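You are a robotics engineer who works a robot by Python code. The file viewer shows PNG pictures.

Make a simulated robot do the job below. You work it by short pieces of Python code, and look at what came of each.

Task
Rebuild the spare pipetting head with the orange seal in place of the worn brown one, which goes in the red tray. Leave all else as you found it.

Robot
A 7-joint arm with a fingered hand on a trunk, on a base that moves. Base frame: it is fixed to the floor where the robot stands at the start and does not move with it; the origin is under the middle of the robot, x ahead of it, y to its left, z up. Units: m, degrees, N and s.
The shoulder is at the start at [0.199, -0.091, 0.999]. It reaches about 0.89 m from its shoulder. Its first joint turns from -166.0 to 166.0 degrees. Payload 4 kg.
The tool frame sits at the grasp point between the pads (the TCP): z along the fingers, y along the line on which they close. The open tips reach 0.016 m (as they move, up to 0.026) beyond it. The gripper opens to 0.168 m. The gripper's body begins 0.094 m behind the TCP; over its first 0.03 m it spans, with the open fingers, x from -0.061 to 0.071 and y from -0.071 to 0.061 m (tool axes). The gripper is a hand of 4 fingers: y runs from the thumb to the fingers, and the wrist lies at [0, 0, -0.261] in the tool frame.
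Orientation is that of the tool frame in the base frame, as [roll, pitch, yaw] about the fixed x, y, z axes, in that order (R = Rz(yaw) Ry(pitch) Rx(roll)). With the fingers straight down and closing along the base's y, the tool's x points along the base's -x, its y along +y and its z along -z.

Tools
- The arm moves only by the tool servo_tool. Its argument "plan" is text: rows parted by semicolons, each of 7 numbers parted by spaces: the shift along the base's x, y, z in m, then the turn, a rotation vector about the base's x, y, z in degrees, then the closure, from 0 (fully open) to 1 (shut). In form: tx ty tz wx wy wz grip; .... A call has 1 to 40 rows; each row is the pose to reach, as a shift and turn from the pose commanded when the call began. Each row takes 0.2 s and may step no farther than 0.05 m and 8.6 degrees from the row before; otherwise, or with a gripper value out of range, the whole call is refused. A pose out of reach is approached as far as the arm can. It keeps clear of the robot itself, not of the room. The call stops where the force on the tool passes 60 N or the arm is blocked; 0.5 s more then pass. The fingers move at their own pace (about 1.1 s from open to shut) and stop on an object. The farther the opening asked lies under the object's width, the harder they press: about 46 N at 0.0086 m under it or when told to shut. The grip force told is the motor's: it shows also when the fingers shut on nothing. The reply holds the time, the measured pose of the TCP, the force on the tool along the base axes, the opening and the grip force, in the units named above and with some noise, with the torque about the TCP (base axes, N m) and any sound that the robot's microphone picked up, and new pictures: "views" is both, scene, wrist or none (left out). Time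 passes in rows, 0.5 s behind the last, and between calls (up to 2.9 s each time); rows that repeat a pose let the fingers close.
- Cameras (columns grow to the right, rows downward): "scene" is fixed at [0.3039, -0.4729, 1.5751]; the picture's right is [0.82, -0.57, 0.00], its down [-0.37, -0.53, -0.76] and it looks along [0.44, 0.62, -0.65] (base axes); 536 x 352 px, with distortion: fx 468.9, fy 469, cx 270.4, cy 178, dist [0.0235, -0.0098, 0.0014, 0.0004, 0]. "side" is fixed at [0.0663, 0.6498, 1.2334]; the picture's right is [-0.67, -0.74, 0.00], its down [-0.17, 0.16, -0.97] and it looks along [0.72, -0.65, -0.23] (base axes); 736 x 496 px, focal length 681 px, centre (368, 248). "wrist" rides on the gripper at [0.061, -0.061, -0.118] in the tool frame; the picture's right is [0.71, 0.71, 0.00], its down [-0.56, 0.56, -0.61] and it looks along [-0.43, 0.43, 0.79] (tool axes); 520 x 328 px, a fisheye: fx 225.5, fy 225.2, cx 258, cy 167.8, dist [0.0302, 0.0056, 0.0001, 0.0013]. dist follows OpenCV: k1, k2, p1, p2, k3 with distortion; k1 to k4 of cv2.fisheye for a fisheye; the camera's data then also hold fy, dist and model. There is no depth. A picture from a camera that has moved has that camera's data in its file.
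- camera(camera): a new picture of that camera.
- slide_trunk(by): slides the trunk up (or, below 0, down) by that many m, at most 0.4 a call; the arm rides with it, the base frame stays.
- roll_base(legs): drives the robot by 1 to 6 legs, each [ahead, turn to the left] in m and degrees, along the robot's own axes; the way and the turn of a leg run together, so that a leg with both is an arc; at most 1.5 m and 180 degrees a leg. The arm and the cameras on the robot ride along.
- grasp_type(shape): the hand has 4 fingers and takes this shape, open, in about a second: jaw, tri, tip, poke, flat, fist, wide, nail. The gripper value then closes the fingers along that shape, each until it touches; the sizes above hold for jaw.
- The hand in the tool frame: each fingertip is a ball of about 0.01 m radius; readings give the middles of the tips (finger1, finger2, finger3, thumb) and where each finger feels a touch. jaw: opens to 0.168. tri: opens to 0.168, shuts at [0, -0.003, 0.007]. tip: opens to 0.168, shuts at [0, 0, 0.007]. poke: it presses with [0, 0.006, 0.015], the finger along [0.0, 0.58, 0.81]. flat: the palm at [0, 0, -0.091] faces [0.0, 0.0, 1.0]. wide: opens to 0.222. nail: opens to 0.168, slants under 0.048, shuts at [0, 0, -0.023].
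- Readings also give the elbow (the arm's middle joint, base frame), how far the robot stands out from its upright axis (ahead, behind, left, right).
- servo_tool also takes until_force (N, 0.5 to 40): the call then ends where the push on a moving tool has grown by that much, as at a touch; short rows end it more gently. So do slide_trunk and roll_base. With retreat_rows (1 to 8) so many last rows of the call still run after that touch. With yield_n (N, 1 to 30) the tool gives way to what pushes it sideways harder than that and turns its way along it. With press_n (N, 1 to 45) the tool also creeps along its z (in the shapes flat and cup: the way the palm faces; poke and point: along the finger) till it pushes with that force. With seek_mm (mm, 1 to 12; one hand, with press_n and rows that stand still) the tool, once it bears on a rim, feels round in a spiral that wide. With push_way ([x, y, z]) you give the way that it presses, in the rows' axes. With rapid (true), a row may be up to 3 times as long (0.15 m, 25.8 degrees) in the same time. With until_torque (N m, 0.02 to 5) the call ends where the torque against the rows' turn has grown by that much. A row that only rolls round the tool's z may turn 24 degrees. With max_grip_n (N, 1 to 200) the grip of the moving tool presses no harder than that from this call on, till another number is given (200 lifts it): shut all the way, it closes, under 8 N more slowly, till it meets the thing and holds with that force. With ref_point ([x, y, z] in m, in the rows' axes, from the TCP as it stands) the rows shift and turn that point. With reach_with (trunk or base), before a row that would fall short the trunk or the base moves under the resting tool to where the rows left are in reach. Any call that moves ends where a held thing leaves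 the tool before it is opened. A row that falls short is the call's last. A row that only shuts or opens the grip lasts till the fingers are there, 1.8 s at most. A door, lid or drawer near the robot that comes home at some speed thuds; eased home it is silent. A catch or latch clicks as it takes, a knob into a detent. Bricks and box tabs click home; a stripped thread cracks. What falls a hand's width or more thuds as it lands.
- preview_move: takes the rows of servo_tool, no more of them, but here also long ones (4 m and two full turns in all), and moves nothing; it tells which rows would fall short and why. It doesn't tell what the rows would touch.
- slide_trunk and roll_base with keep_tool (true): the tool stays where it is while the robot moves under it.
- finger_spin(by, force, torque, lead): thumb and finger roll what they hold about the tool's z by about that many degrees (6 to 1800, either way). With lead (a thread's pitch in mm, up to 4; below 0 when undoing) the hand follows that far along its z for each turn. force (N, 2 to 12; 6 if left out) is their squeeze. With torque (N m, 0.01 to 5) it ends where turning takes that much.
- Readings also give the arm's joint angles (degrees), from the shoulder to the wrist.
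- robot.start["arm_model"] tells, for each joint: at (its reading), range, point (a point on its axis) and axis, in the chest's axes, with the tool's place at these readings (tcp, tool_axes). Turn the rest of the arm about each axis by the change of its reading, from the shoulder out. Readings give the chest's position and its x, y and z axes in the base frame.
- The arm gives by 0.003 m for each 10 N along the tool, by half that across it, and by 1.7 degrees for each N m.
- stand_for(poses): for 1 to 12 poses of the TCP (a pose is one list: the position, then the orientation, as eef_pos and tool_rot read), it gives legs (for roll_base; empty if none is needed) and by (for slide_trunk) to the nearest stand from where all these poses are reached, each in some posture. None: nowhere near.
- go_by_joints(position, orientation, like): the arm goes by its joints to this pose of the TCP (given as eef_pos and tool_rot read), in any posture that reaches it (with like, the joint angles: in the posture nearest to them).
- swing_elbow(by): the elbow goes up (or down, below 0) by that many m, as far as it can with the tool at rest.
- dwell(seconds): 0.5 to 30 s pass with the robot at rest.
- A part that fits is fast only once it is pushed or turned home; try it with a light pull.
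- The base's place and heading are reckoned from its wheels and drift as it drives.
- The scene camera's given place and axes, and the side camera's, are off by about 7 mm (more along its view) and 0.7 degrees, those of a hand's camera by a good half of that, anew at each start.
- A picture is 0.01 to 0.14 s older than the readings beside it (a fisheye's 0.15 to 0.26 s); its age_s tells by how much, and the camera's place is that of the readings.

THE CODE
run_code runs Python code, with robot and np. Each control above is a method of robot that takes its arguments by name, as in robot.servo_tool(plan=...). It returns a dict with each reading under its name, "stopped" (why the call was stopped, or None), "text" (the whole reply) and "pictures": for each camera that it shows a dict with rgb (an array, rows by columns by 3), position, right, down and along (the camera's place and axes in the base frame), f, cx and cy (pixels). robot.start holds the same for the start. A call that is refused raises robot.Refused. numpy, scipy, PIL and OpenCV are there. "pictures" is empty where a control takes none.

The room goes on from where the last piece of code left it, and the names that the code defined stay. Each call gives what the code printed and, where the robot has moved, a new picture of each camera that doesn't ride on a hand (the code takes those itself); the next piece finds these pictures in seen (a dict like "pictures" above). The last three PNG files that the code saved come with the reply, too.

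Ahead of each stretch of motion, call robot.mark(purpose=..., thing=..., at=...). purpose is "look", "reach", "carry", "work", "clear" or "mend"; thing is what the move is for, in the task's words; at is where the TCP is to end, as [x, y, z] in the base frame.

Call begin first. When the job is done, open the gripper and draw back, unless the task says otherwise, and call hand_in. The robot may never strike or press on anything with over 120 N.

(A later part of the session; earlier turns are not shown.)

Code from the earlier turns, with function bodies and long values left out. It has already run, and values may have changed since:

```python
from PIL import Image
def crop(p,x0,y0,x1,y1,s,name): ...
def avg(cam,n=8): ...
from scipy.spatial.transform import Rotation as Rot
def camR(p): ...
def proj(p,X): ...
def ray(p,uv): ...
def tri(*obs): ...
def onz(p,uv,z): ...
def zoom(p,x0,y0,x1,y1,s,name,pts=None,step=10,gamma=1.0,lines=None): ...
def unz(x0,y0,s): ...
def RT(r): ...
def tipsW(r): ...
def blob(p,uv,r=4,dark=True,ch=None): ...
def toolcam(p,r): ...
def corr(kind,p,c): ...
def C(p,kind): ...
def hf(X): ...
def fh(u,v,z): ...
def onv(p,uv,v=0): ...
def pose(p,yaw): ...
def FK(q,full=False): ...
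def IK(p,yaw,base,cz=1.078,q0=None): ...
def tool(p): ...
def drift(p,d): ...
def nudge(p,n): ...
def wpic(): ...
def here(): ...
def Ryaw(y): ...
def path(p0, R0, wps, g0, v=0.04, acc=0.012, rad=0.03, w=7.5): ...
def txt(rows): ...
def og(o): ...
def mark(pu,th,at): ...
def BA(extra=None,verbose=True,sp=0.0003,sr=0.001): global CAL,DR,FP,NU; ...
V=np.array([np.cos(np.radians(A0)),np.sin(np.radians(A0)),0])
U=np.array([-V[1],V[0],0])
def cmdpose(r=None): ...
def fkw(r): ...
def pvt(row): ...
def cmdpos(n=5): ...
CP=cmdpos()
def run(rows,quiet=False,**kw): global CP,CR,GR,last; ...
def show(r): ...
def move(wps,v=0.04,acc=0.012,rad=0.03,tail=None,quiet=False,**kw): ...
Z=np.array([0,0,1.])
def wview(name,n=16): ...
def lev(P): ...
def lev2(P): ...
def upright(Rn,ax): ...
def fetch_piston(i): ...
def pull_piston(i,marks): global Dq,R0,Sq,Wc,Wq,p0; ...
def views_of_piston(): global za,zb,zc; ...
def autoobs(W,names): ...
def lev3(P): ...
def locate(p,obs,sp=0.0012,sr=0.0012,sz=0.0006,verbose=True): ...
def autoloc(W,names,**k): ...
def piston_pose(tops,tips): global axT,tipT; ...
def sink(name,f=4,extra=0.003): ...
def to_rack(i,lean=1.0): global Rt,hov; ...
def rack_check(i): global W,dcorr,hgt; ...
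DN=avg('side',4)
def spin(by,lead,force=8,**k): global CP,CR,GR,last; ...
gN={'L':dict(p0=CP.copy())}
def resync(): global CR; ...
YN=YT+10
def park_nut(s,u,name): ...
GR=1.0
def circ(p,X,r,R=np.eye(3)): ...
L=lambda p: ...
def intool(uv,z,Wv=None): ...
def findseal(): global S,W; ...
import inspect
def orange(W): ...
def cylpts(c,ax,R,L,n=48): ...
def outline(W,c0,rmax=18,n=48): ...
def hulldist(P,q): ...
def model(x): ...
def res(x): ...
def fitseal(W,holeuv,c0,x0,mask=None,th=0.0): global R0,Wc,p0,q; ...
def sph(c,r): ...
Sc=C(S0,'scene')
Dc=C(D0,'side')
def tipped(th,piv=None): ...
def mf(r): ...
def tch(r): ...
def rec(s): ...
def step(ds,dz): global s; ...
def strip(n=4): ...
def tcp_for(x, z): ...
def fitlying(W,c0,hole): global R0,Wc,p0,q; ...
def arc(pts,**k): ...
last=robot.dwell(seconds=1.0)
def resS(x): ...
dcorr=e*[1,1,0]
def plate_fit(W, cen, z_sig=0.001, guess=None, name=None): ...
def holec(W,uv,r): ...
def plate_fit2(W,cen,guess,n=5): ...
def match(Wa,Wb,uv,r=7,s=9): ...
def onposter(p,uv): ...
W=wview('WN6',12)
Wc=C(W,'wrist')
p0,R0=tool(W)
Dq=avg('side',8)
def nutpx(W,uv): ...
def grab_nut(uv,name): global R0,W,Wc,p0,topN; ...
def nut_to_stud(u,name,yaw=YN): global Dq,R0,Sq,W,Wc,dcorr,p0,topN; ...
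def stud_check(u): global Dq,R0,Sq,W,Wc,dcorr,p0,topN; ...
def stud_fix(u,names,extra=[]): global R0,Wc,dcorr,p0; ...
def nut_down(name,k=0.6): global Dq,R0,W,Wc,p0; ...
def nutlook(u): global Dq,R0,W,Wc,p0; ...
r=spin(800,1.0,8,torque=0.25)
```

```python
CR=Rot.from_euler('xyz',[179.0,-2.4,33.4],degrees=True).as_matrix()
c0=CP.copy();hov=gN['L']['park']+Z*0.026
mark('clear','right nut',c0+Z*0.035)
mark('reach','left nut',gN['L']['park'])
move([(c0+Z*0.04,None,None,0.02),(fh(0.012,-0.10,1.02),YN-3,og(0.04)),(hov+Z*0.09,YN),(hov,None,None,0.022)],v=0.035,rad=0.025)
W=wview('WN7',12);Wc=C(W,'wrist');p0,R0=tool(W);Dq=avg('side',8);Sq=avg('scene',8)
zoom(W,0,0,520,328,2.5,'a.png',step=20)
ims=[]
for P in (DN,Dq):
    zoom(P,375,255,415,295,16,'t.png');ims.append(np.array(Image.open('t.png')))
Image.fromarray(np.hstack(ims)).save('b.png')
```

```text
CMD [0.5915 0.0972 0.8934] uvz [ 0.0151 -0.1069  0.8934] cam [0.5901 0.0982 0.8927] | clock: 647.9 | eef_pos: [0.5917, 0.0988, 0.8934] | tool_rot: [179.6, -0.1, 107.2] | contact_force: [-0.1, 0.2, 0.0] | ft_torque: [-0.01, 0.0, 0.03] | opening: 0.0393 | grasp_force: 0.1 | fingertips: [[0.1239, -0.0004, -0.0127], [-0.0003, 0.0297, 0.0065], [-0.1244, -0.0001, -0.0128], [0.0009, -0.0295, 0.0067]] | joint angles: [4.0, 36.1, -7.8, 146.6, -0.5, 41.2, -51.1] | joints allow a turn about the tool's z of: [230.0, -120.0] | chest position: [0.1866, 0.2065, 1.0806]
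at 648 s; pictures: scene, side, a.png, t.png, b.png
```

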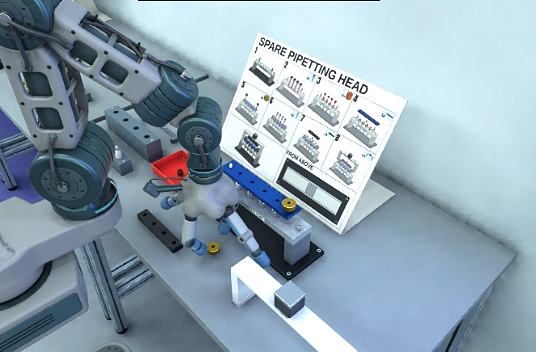

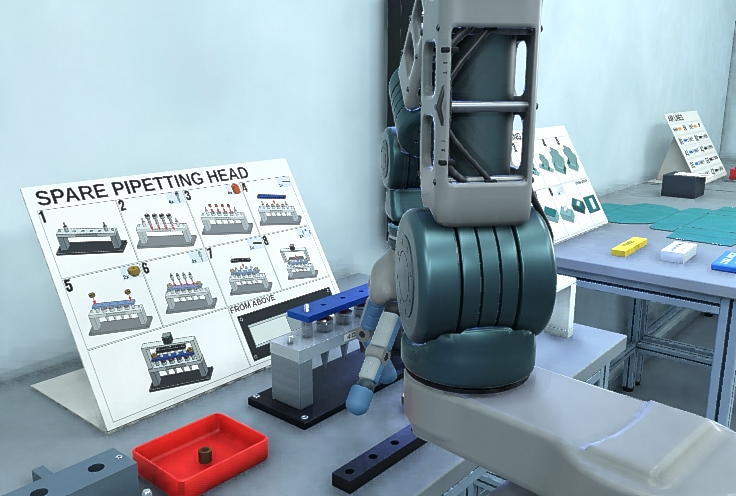

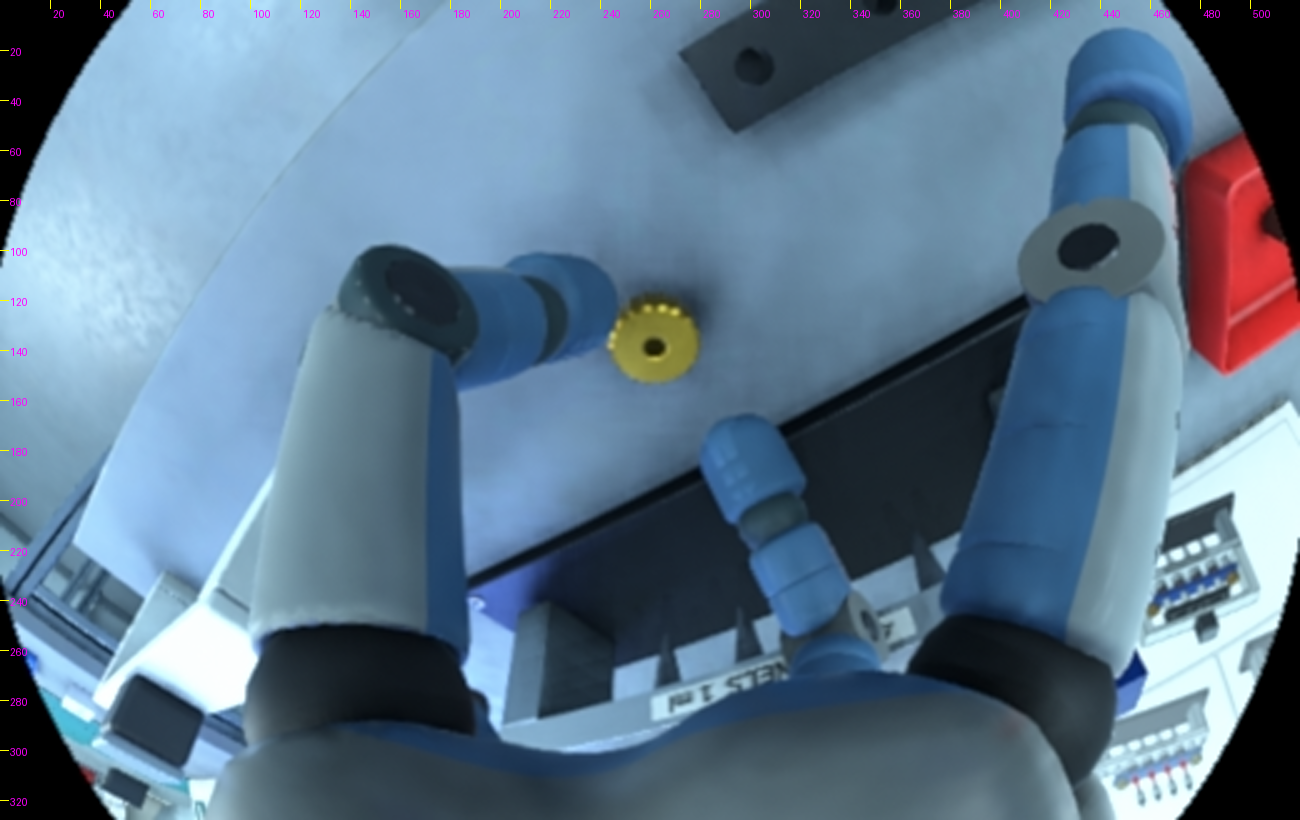

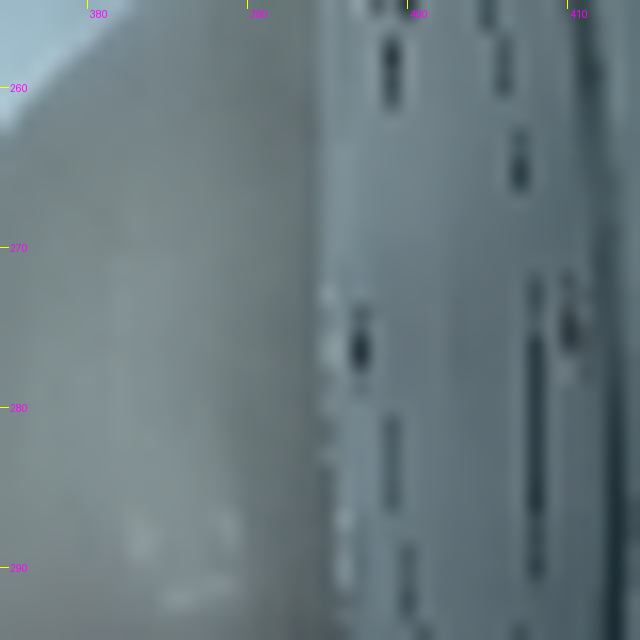

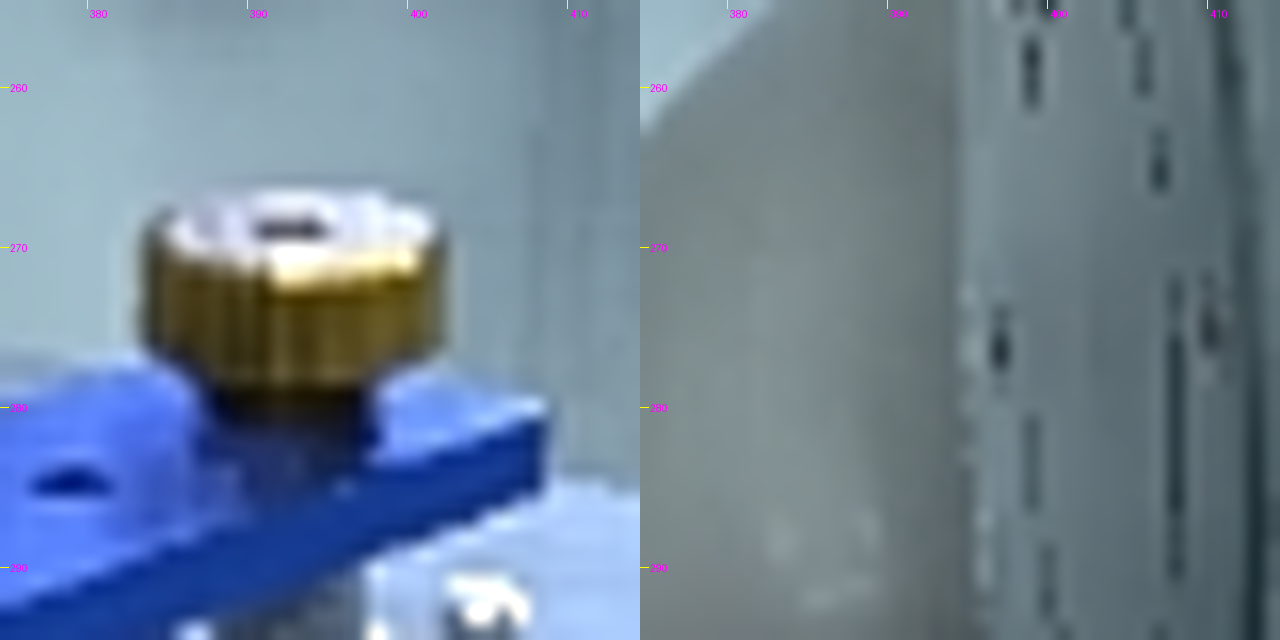

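```python
grab_nut((261.6,138.7),'left nut')
if last['opening']>0.02 and last['grasp_force']>8:
    nut_to_stud(0.084,'left nut')
```

```text
[261.18600098 138.40806004] [ 0.0143 -0.1075  0.8662] [-0.00167289 -0.00065943  0.02696705]
CMD [0.5914 0.0959 0.8685] uvz [ 0.0137 -0.1072  0.8685] cam [0.5905 0.0962 0.868 ] | clock: 649.4 | eef_pos: [0.5921, 0.0981, 0.8692] | tool_rot: [179.7, -0.1, 107.2] | contact_force: [0.8, 1.1, -0.3] | ft_torque: [-0.02, 0.03, 0.0] | opening: 0.0393 | grasp_force: 0.1 | fingertips: [[0.1239, -0.0004, -0.0127], [-0.0003, 0.0297, 0.0065], [-0.1244, -0.0001, -0.0128], [0.0009, -0.0295, 0.0067]] | joint angles: [2.0, 39.2, -2.1, 147.1, -0.4, 35.0, -52.4] | joints allow a turn about the tool's z of: [230.0, -120.0] | chest position: [0.1865, 0.206, 1.0803]
CMD [0.5914 0.0959 0.8667] uvz [ 0.0137 -0.1072  0.8667] cam [0.5905 0.0963 0.868 ] | clock: 651.0 | eef_pos: [0.5919, 0.0964, 0.8669] | tool_rot: [179.6, -0.1, 107.2] | contact_force: [0.1, -0.5, 1.0] | ft_torque: [-0.02, -0.03, 0.0] | opening: 0.0231 | grasp_force: 9.6 | fingertips: [[0.1049, 0.0002, 0.0017], [0.0002, 0.0209, 0.0063], [-0.1053, 0.0003, 0.0013], [-0.0002, -0.0178, 0.0059]] | touch: [-, [0.0003, 0.0142, 0.007], -, [0.0002, -0.0107, 0.0063]] | joint angles: [-0.1, 42.8, -0.9, 146.3, -0.4, 34.6, -53.8] | joints allow a turn about the tool's z of: [230.0, -120.0] | chest position: [0.1859, 0.2052, 1.081]
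topN [0.0001339  0.00121366 0.001     ]
CMD [0.6876 0.1788 1.0005] uvz [ 0.0837 -0.0012  1.0005] cam [0.6855 0.1784 1.0018] | clock: 654.0 | eef_pos: [0.6861, 0.1782, 1.0011] | tool_rot: [179.7, -0.1, 107.2] | contact_force: [-0.8, -0.4, -0.2] | ft_torque: [0.0, -0.02, 0.01] | opening: 0.0229 | grasp_force: 10.0 | fingertips: [[0.0985, 0.0002, 0.0055], [0.0002, 0.0209, 0.0063], [-0.0977, -0.0008, 0.0048], [-0.0002, -0.0178, 0.0059]] | touch: [-, [0.0001, 0.0134, 0.0061], -, [0.0002, -0.0104, 0.007]] | joint angles: [-19.4, 45.5, -0.9, 114.6, -0.7, 66.3, -36.7] | joints allow a turn about the tool's z of: [210.0, -150.0] | chest position: [0.1861, 0.2052, 1.0814]
topN [0.00026631 0.00120053 0.001     ] [('ph0', array([233.90262797, 155.08001745])), ('ph1', array([201.34010552, 175.21266884])), ('ph2', array([174.74559013, 192.01752922])), ('ph3', array([153.30667886, 205.80873123]))]
at 654 s; pictures: scene, side, a.png, b.png
```

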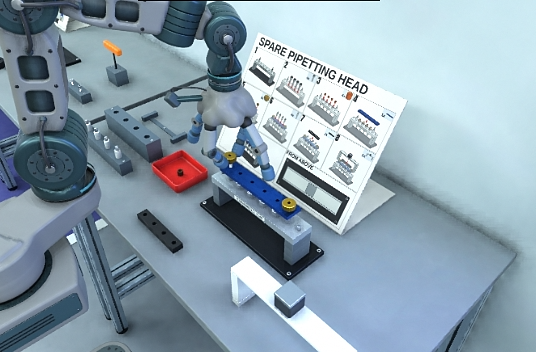

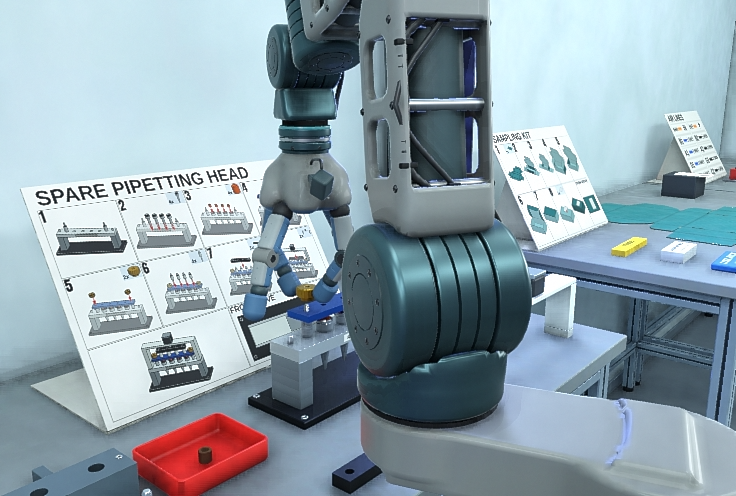

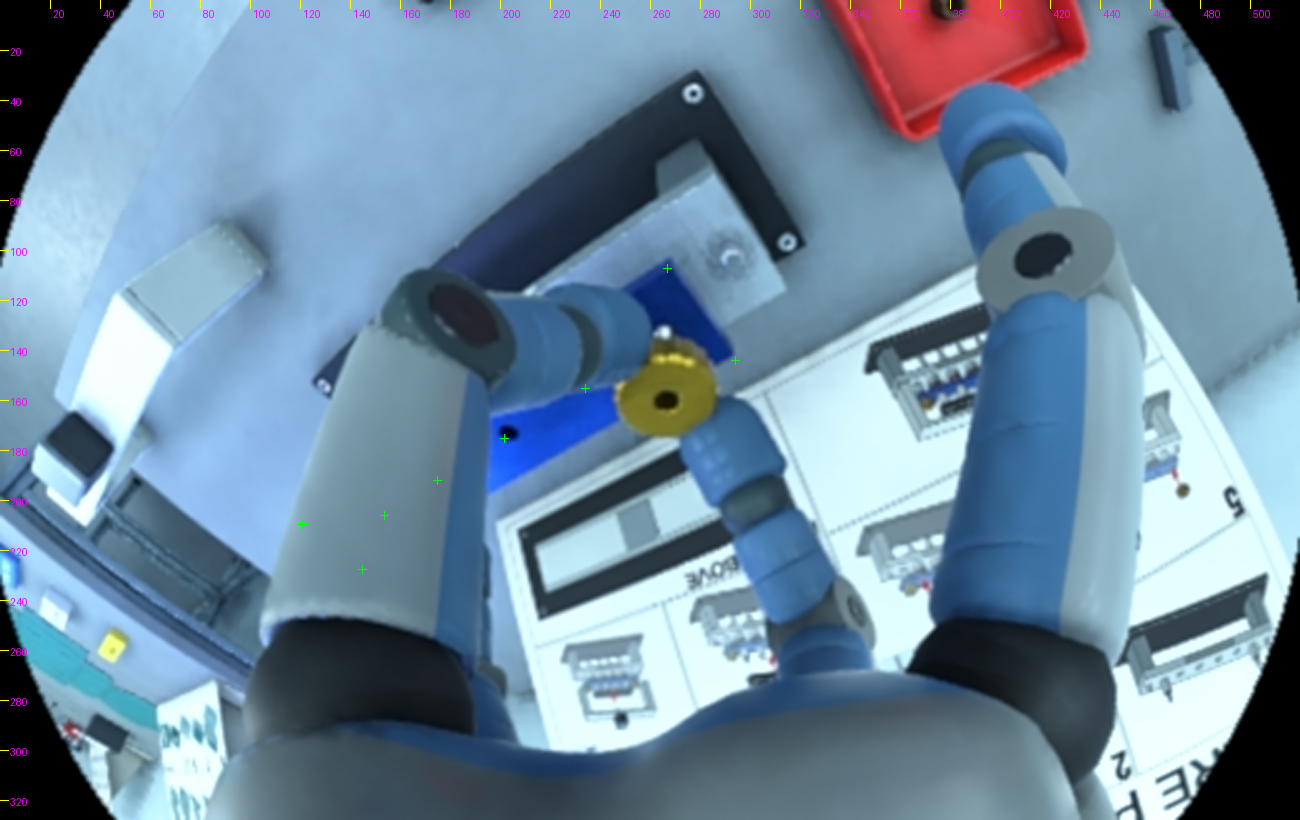

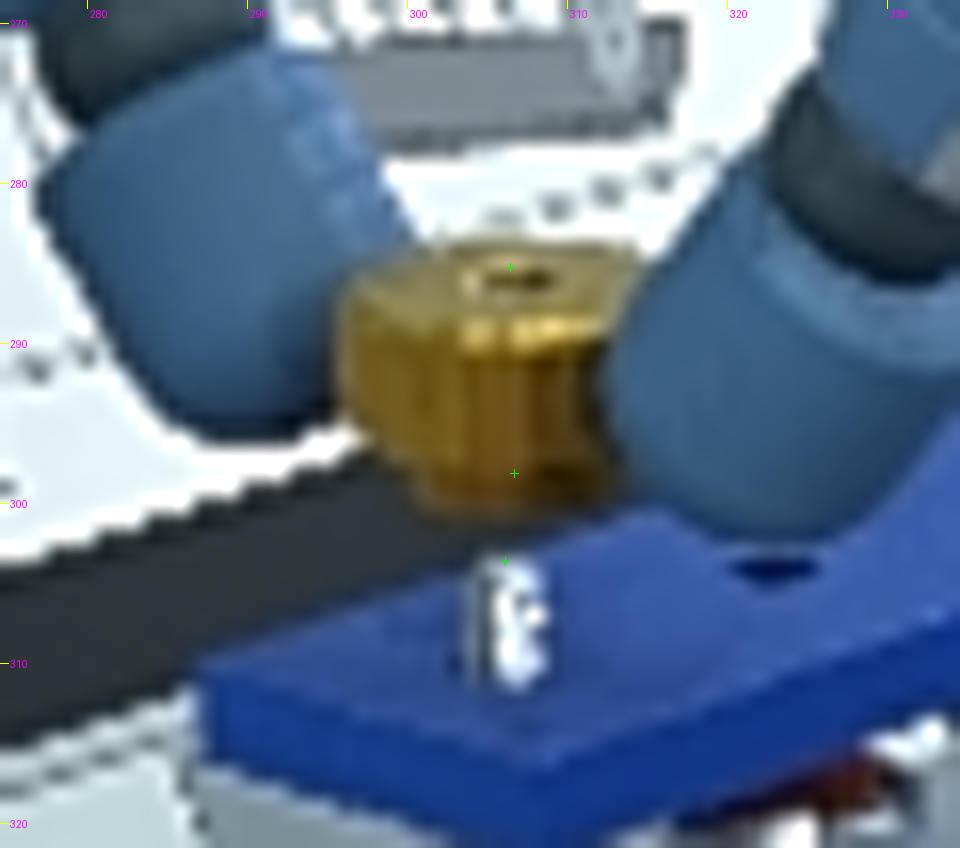

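```python
stud_fix(0.084,['ph1','screwFL','screwBL','screwFR'])
```

```text
nudge mm [-0.4 -0.2  2.9] deg [-0.1   0.11 -0.16] res [array([-0.5,  0.9]), array([0.6, 0.1]), array([ 0.6, -0.7]), array([-1.1,  0.1])]
corr uvz [ 0.0001  0.0017 -0.01  ]
at 654 s; pictures: c.png, a.png
```

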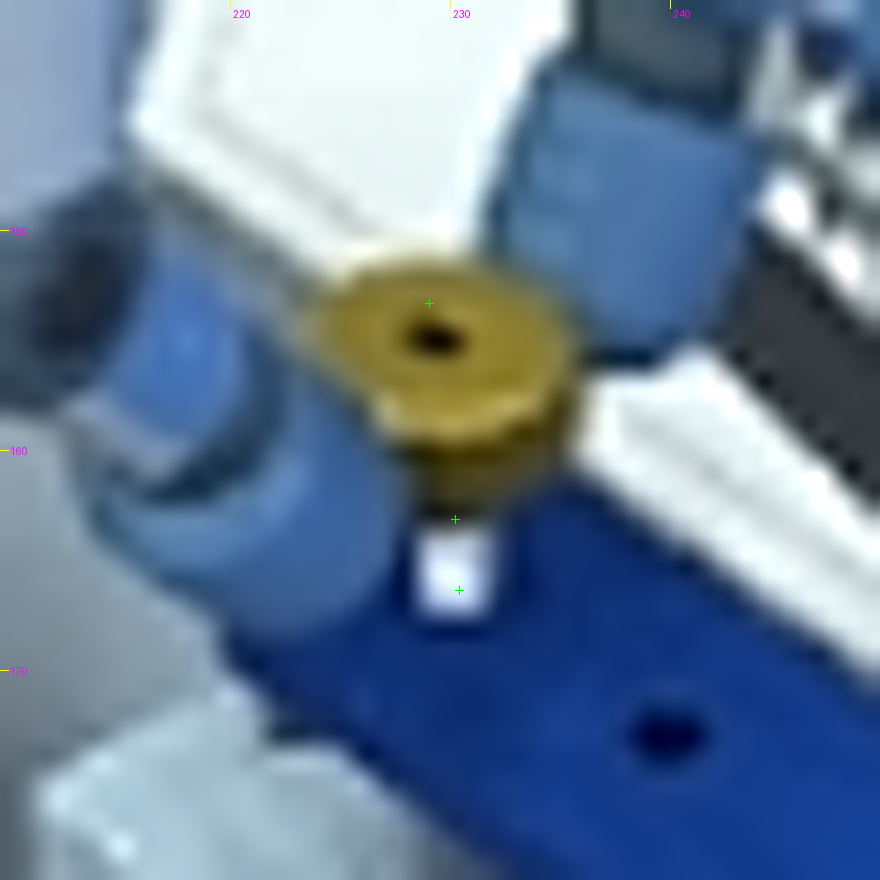

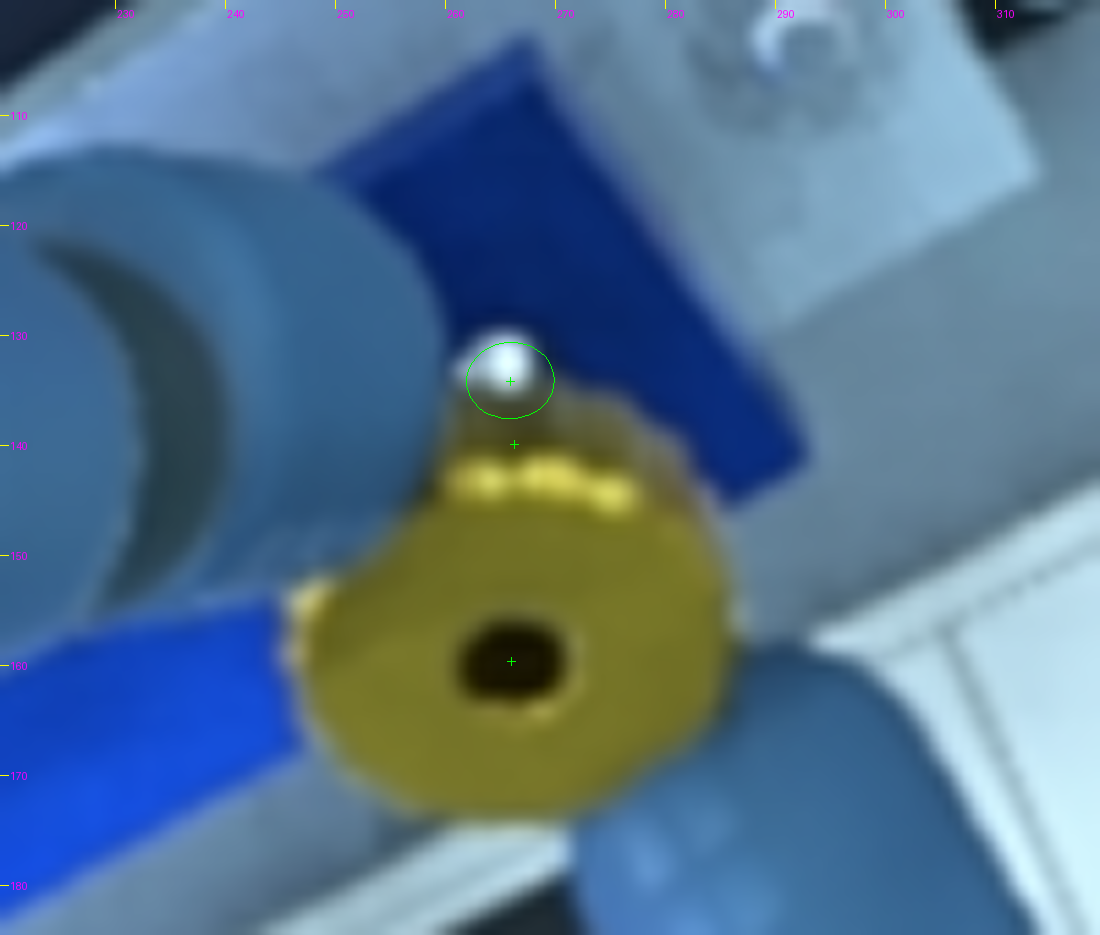

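```python
Xn,e=tri((Dc,np.array([306.7,286.0])),(Sc,np.array([229.3,155.0])));print(hf(Xn),e)
e2=(fh(0.084,0,0)-Xn)*[1,1,0];print(e2@U,e2@V)
dcorr=(dcorr+e2)/2
nut_down('left nut',0.75)
```

```text
[ 0.0836 -0.0015  0.999 ] [array([0.1, 0.1]), array([ 0. , -0.1])]
0.0004111420927238664 0.0014516082127175927
CMD [0.6887 0.1791 0.9896] uvz [ 0.0838 -0.      0.9896] cam [0.6866 0.178  0.9894] | clock: 656.5 | eef_pos: [0.6878, 0.1801, 0.99] | tool_rot: [179.6, -0.1, 107.2] | contact_force: [0.0, -0.6, 1.3] | ft_torque: [0.01, 0.0, 0.01] | opening: 0.0226 | grasp_force: 10.3 | fingertips: [[0.0985, 0.0002, 0.0055], [-0.0001, 0.0204, 0.0061], [-0.0977, -0.0008, 0.0048], [0.0003, -0.0188, 0.0048]] | touch: [-, [0.0002, 0.0139, 0.006], -, [-0.0004, -0.0117, 0.0059]] | joint angles: [-19.5, 45.3, 0.2, 115.6, -0.7, 64.1, -36.6] | joints allow a turn about the tool's z of: [210.0, -150.0] | chest position: [0.1859, 0.2052, 1.0814] | stopped in row 10: the force on the tool changed by as much as was asked; the commanded pose now lies on the row's line, as far along as the tool got
at 656 s; pictures: scene, side, b.png, a.png
```

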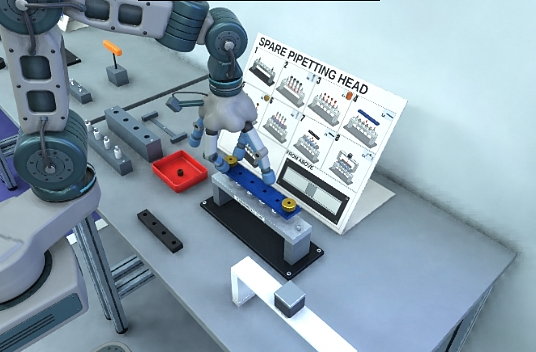

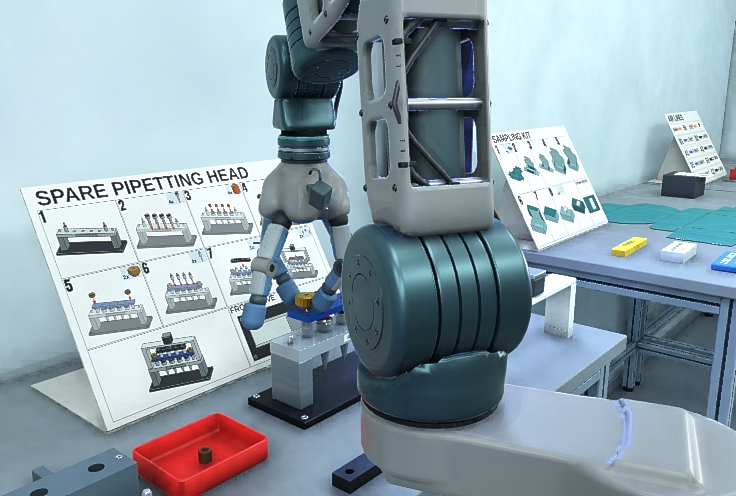

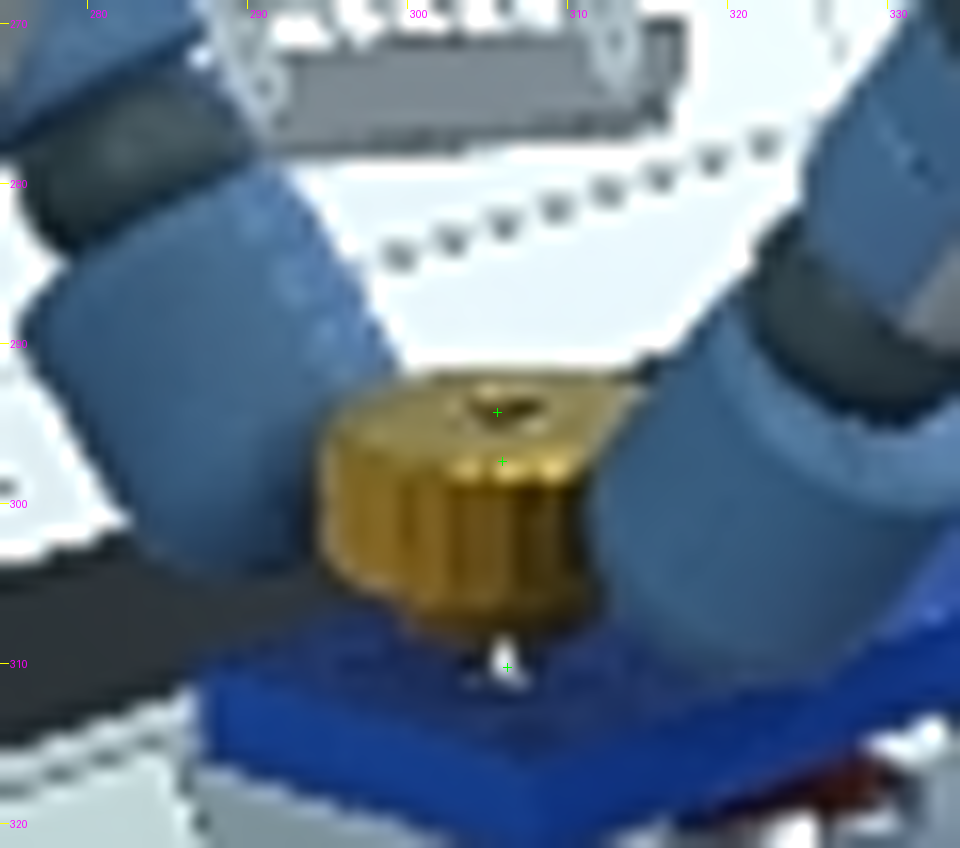

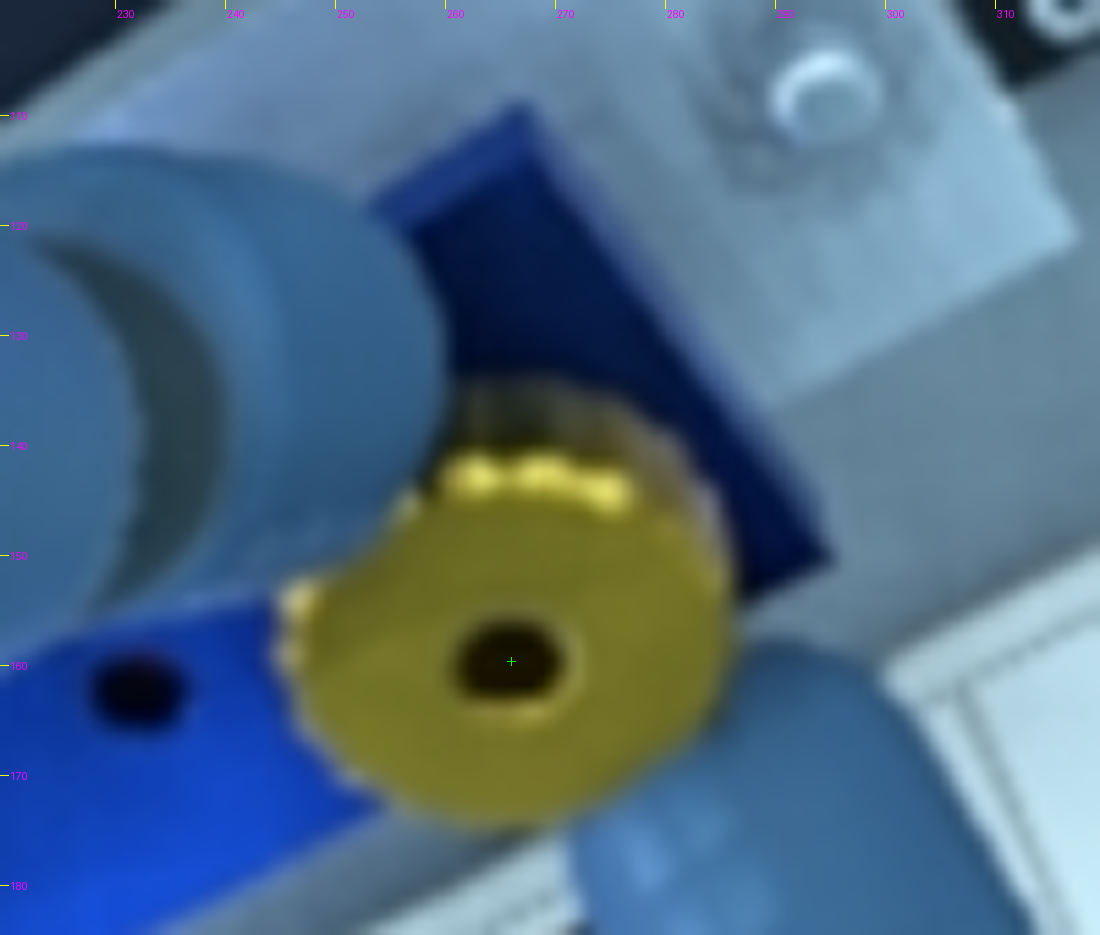

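```python
mark('work','left nut',CP-Z*0.004)
r=spin(1800,1.0,10,torque=0.2)
nutlook(0.084)
```

```text
CMD [0.6894 0.1808 0.9859] uvz [0.0854 0.0009 0.9859] cam [0.6881 0.1792 0.986 ] | clock: 721.5 | eef_pos: [0.6896, 0.1807, 0.9852] | tool_rot: [179.6, -1.0, 70.1] | contact_force: [-0.2, 0.7, 0.0] | mean force: [0.51, 1.43, 0.2] | ft_torque: [-0.02, 0.01, 0.01] | opening: 0.0345 | grasp_force: 0.1 | fingertips: [[0.1235, 0.0001, -0.013], [0.0001, 0.0256, 0.006], [-0.1244, 0.0004, -0.0123], [0.0002, -0.0254, 0.006]] | joint angles: [-6.3, 27.1, -4.3, 121.5, -2.1, 62.4, 7.1] | chest position: [0.1861, 0.2053, 1.0814] | fingers rolled: 913.0 | strokes: 8 | stopped: the twist at the wrist rose to the torque asked for
at 722 s; pictures: scene, side, b.png, a.png
```

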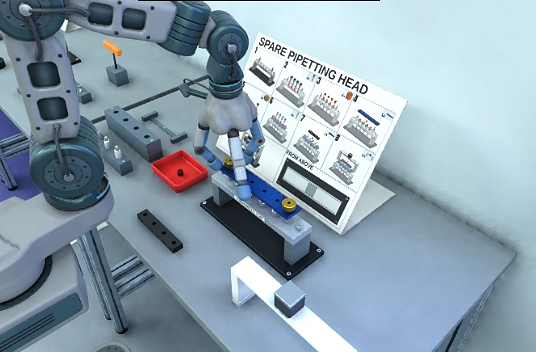

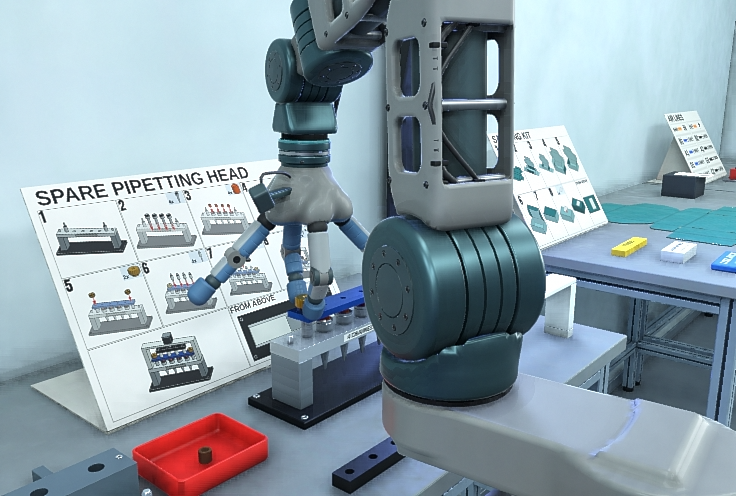

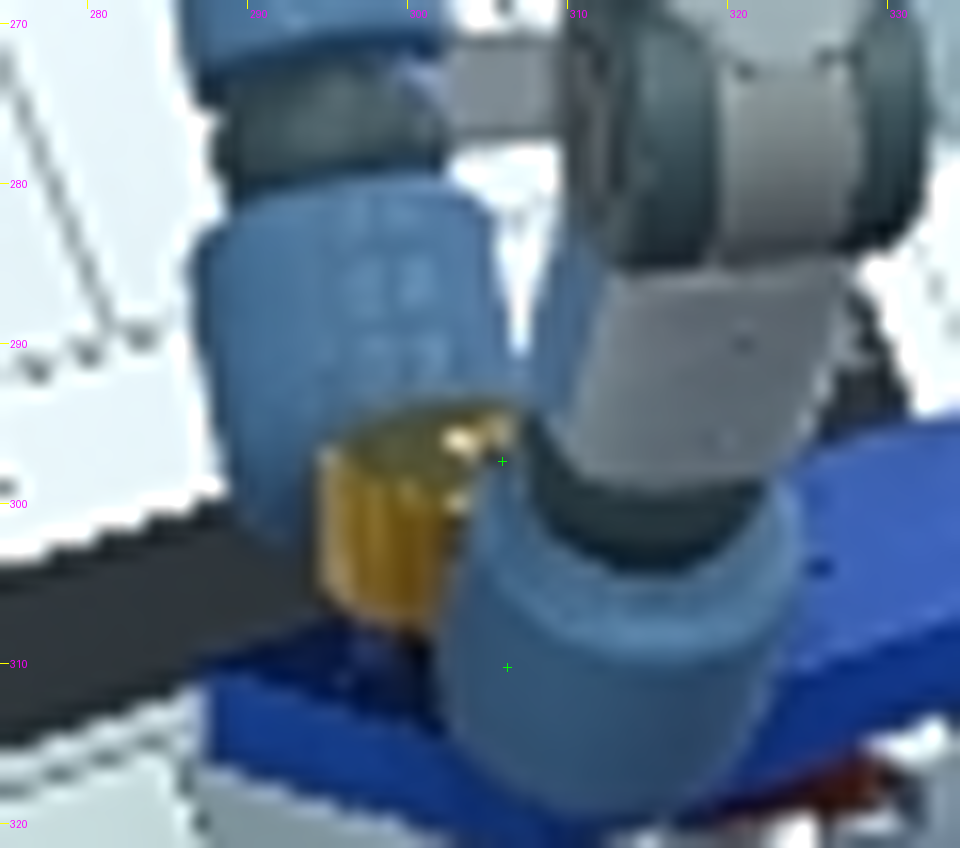

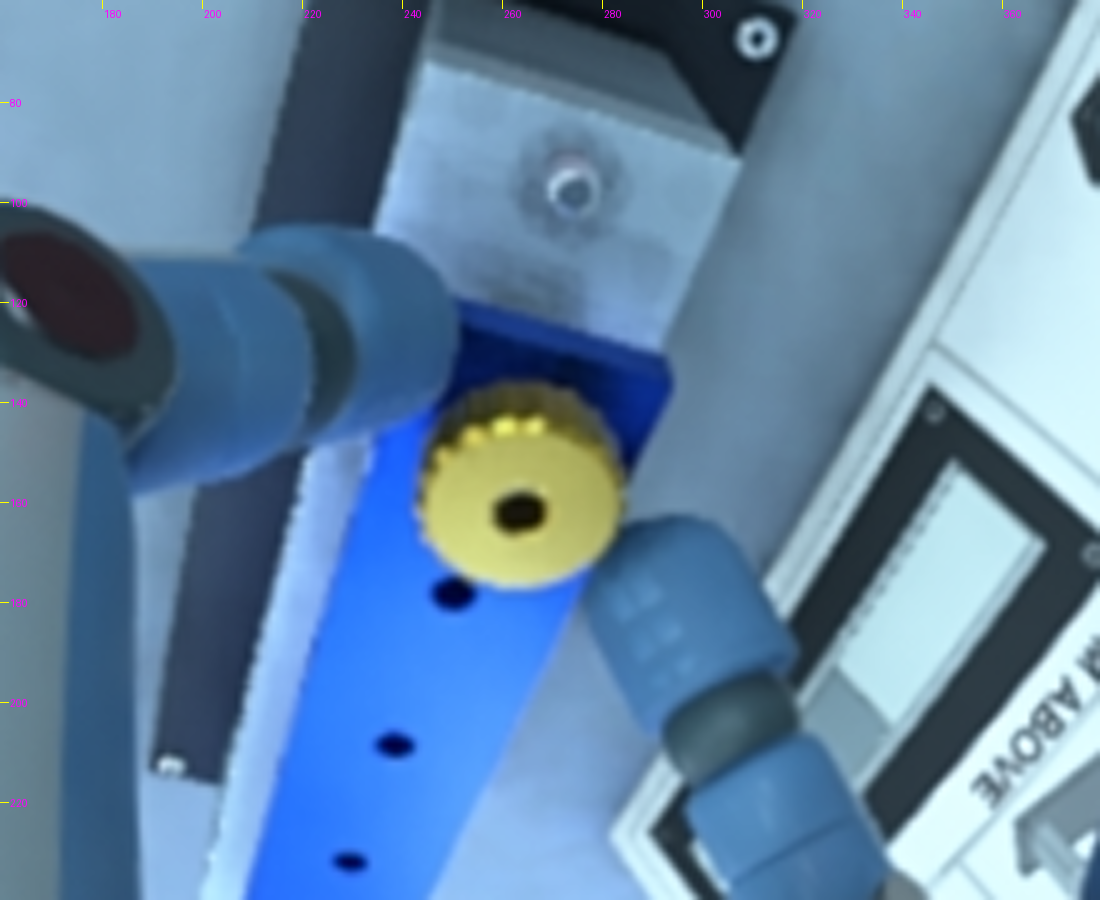

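```python
CR=Rot.from_euler('xyz',[179.9,-0.9,70.2],degrees=True).as_matrix()
t=intool(nutpx(W,(263.6,161.8)),-0.001);print(t)
tgt=CP+(R0@t)*[1,1,0]*0.7+Z*0.0036
mark('work','left nut',tgt-Z*0.002)
GR=og(0.036)
move([(tgt,Ryaw(107))],v=0.04,quiet=False)
r=spin(900,1.0,10,torque=0.22)
nutlook(0.084)
```

```text
[-0.00110614  0.00033363 -0.001     ]
CMD [0.6894 0.18   0.9895] uvz [0.0846 0.0007 0.9895] cam [0.6895 0.1795 0.9888] | clock: 723.5 | eef_pos: [0.6891, 0.1809, 0.9886] | tool_rot: [179.7, -0.1, 106.7] | contact_force: [0.5, 1.0, 1.4] | ft_torque: [-0.02, -0.01, 0.0] | opening: 0.0369 | grasp_force: 0.0 | fingertips: [[0.1235, 0.0001, -0.013], [-0.0003, 0.0268, 0.0063], [-0.1244, 0.0004, -0.0123], [0.0006, -0.0271, 0.0063]] | joint angles: [-1.2, 18.2, -5.4, 121.8, -0.3, 63.5, -27.4] | joints allow a turn about the tool's z of: [210.0, -160.0] | chest position: [0.1862, 0.2053, 1.0814]
CMD [0.6888 0.1803 0.9861] uvz [0.085  0.0002 0.9861] cam [0.688  0.1797 0.9865] | clock: 780.8 | eef_pos: [0.6897, 0.1805, 0.9844] | tool_rot: [179.8, -0.3, 18.0] | contact_force: [0.3, 0.3, 0.4] | mean force: [-0.09, -0.03, 0.07] | ft_torque: [-0.02, 0.05, 0.0] | opening: 0.0346 | grasp_force: 0.0 | fingertips: [[0.1232, -0.0002, -0.0121], [-0.0001, 0.0264, 0.0061], [-0.1237, 0.0003, -0.0116], [0.0004, -0.0261, 0.0075]] | joint angles: [-10.4, 31.9, -3.1, 120.0, 0.0, 62.7, 56.6] | chest position: [0.1861, 0.2053, 1.0814] | fingers rolled: 629.0 | strokes: 7 | stopped: the twist at the wrist rose to the torque asked for
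at 781 s; pictures: scene, side, b.png, a.png
```

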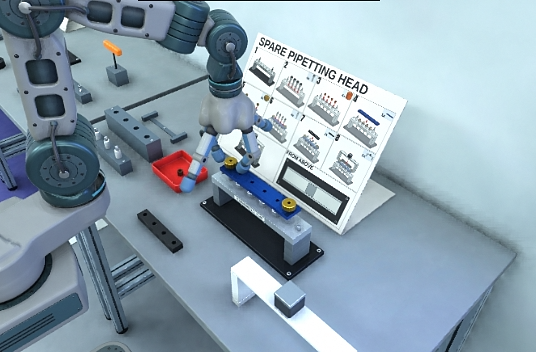

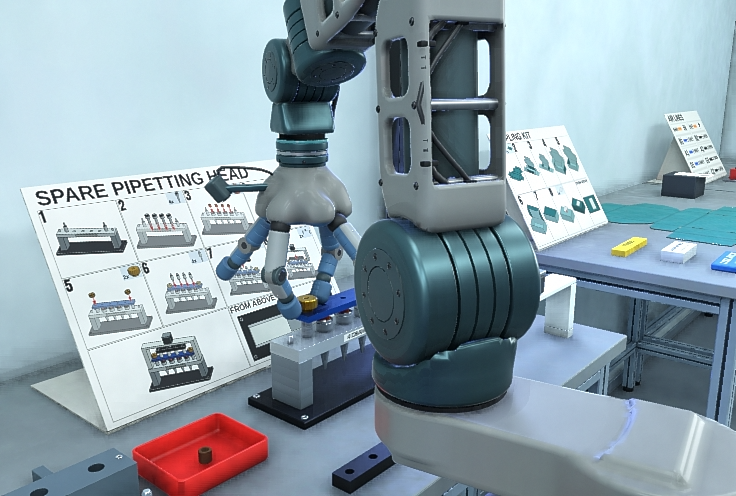

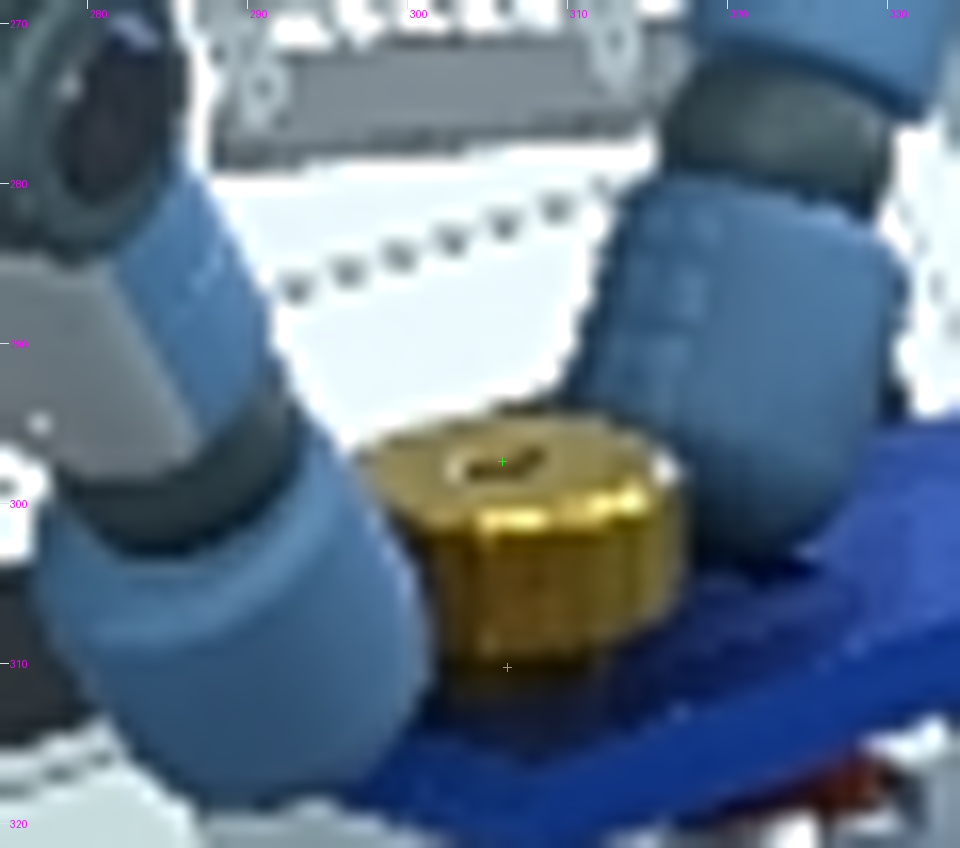

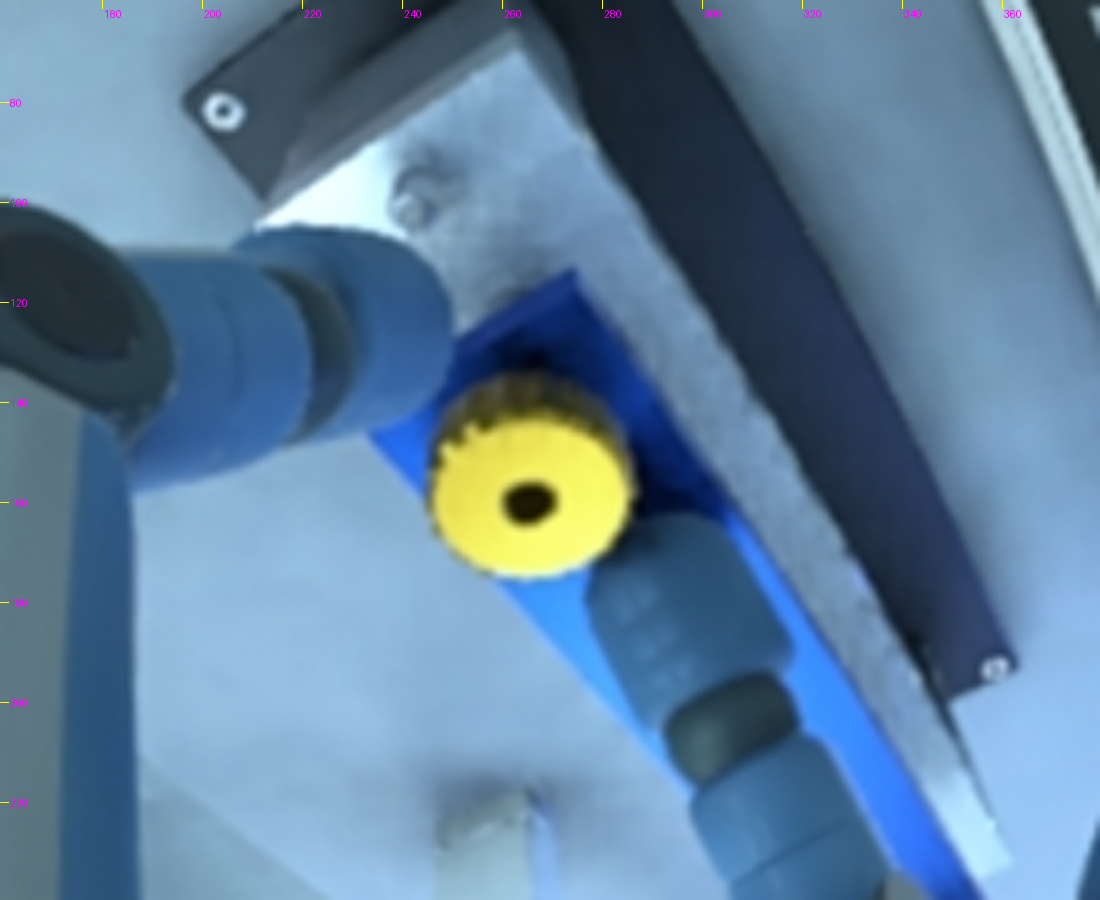

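```python
CR=Rot.from_euler('xyz',[180,-0.3,18.2],degrees=True).as_matrix()
tgt=fh(0.0845,0.0003,0.9885)
mark('work','left nut',tgt)
move([(tgt*[1,1,0]+Z*0.989,Ryaw(60)),(tgt,Ryaw(112))],v=0.04,rad=0.0001,tail=[og(0.012),og(0.012)],max_grip_n=20)
W0_=wview('WNt0',8)
def final_turn(tq=0.25,n=30,st=3):
    global CR
    y0=last['tool_rot'][2]
    r=run([[0,0,0,0,0,-st*k,GR] for k in range(1,n+1)],until_torque=tq)
    print('turned',y0-r['tool_rot'][2])
final_turn()
W=wview('WNt1',8)
ims=[]
for P in (W0_,W):
    zoom(P,225,120,305,195,8,'t.png');ims.append(np.array(Image.open('t.png')))
Image.fromarray(np.hstack(ims)).save('a.png')
```

```text
CMD [0.689  0.1798 0.9885] uvz [0.0845 0.0003 0.9885] cam [0.6888 0.1787 0.9879] | clock: 786.1 | eef_pos: [0.6893, 0.1802, 0.9887] | tool_rot: [180.0, -0.1, 112.0] | contact_force: [-0.3, 0.1, 0.1] | mean force: [-0.58, -0.38, 0.16] | ft_torque: [-0.02, 0.01, -0.06] | opening: 0.0279 | grasp_force: 20.7 | fingertips: [[0.1066, 0.0002, 0.0005], [0.0003, 0.0187, 0.0044], [-0.1074, -0.0004, 0.0007], [0.0004, -0.0197, 0.0048]] | touch: [-, [0.0004, 0.0122, 0.0053], -, [0.0005, -0.0133, 0.0053]] | joint angles: [3.3, 11.1, -6.0, 122.7, -0.2, 63.3, -30.1] | joints allow a turn about the tool's z of: [210.0, -160.0] | chest position: [0.1862, 0.2052, 1.0814]
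CMD [0.689  0.1798 0.9885] uvz [0.0845 0.0003 0.9885] cam [0.6931 0.1798 0.9893] | clock: 797.4 | eef_pos: [0.6925, 0.1797, 0.9872] | tool_rot: [179.9, -0.2, 22.1] | contact_force: [5.3, 2.5, -0.1] | ft_torque: [0.01, 0.01, 0.14] | opening: 0.0282 | grasp_force: 20.6 | fingertips: [[0.0976, 0.0006, 0.0049], [0.0006, 0.0185, 0.0044], [-0.098, -0.0009, 0.0052], [-0.0001, -0.0187, 0.0044]] | touch: [-, [-0.0019, 0.0125, 0.004], -, [-0.0011, -0.0128, 0.0047]] | joint angles: [-9.3, 30.3, -2.9, 119.3, -0.1, 63.4, 53.2] | joints allow a turn about the tool's z of: [120.0, -250.0] | chest position: [0.1862, 0.2055, 1.0803]
turned 89.9
at 797 s; pictures: scene, side, t.png, a.png
```

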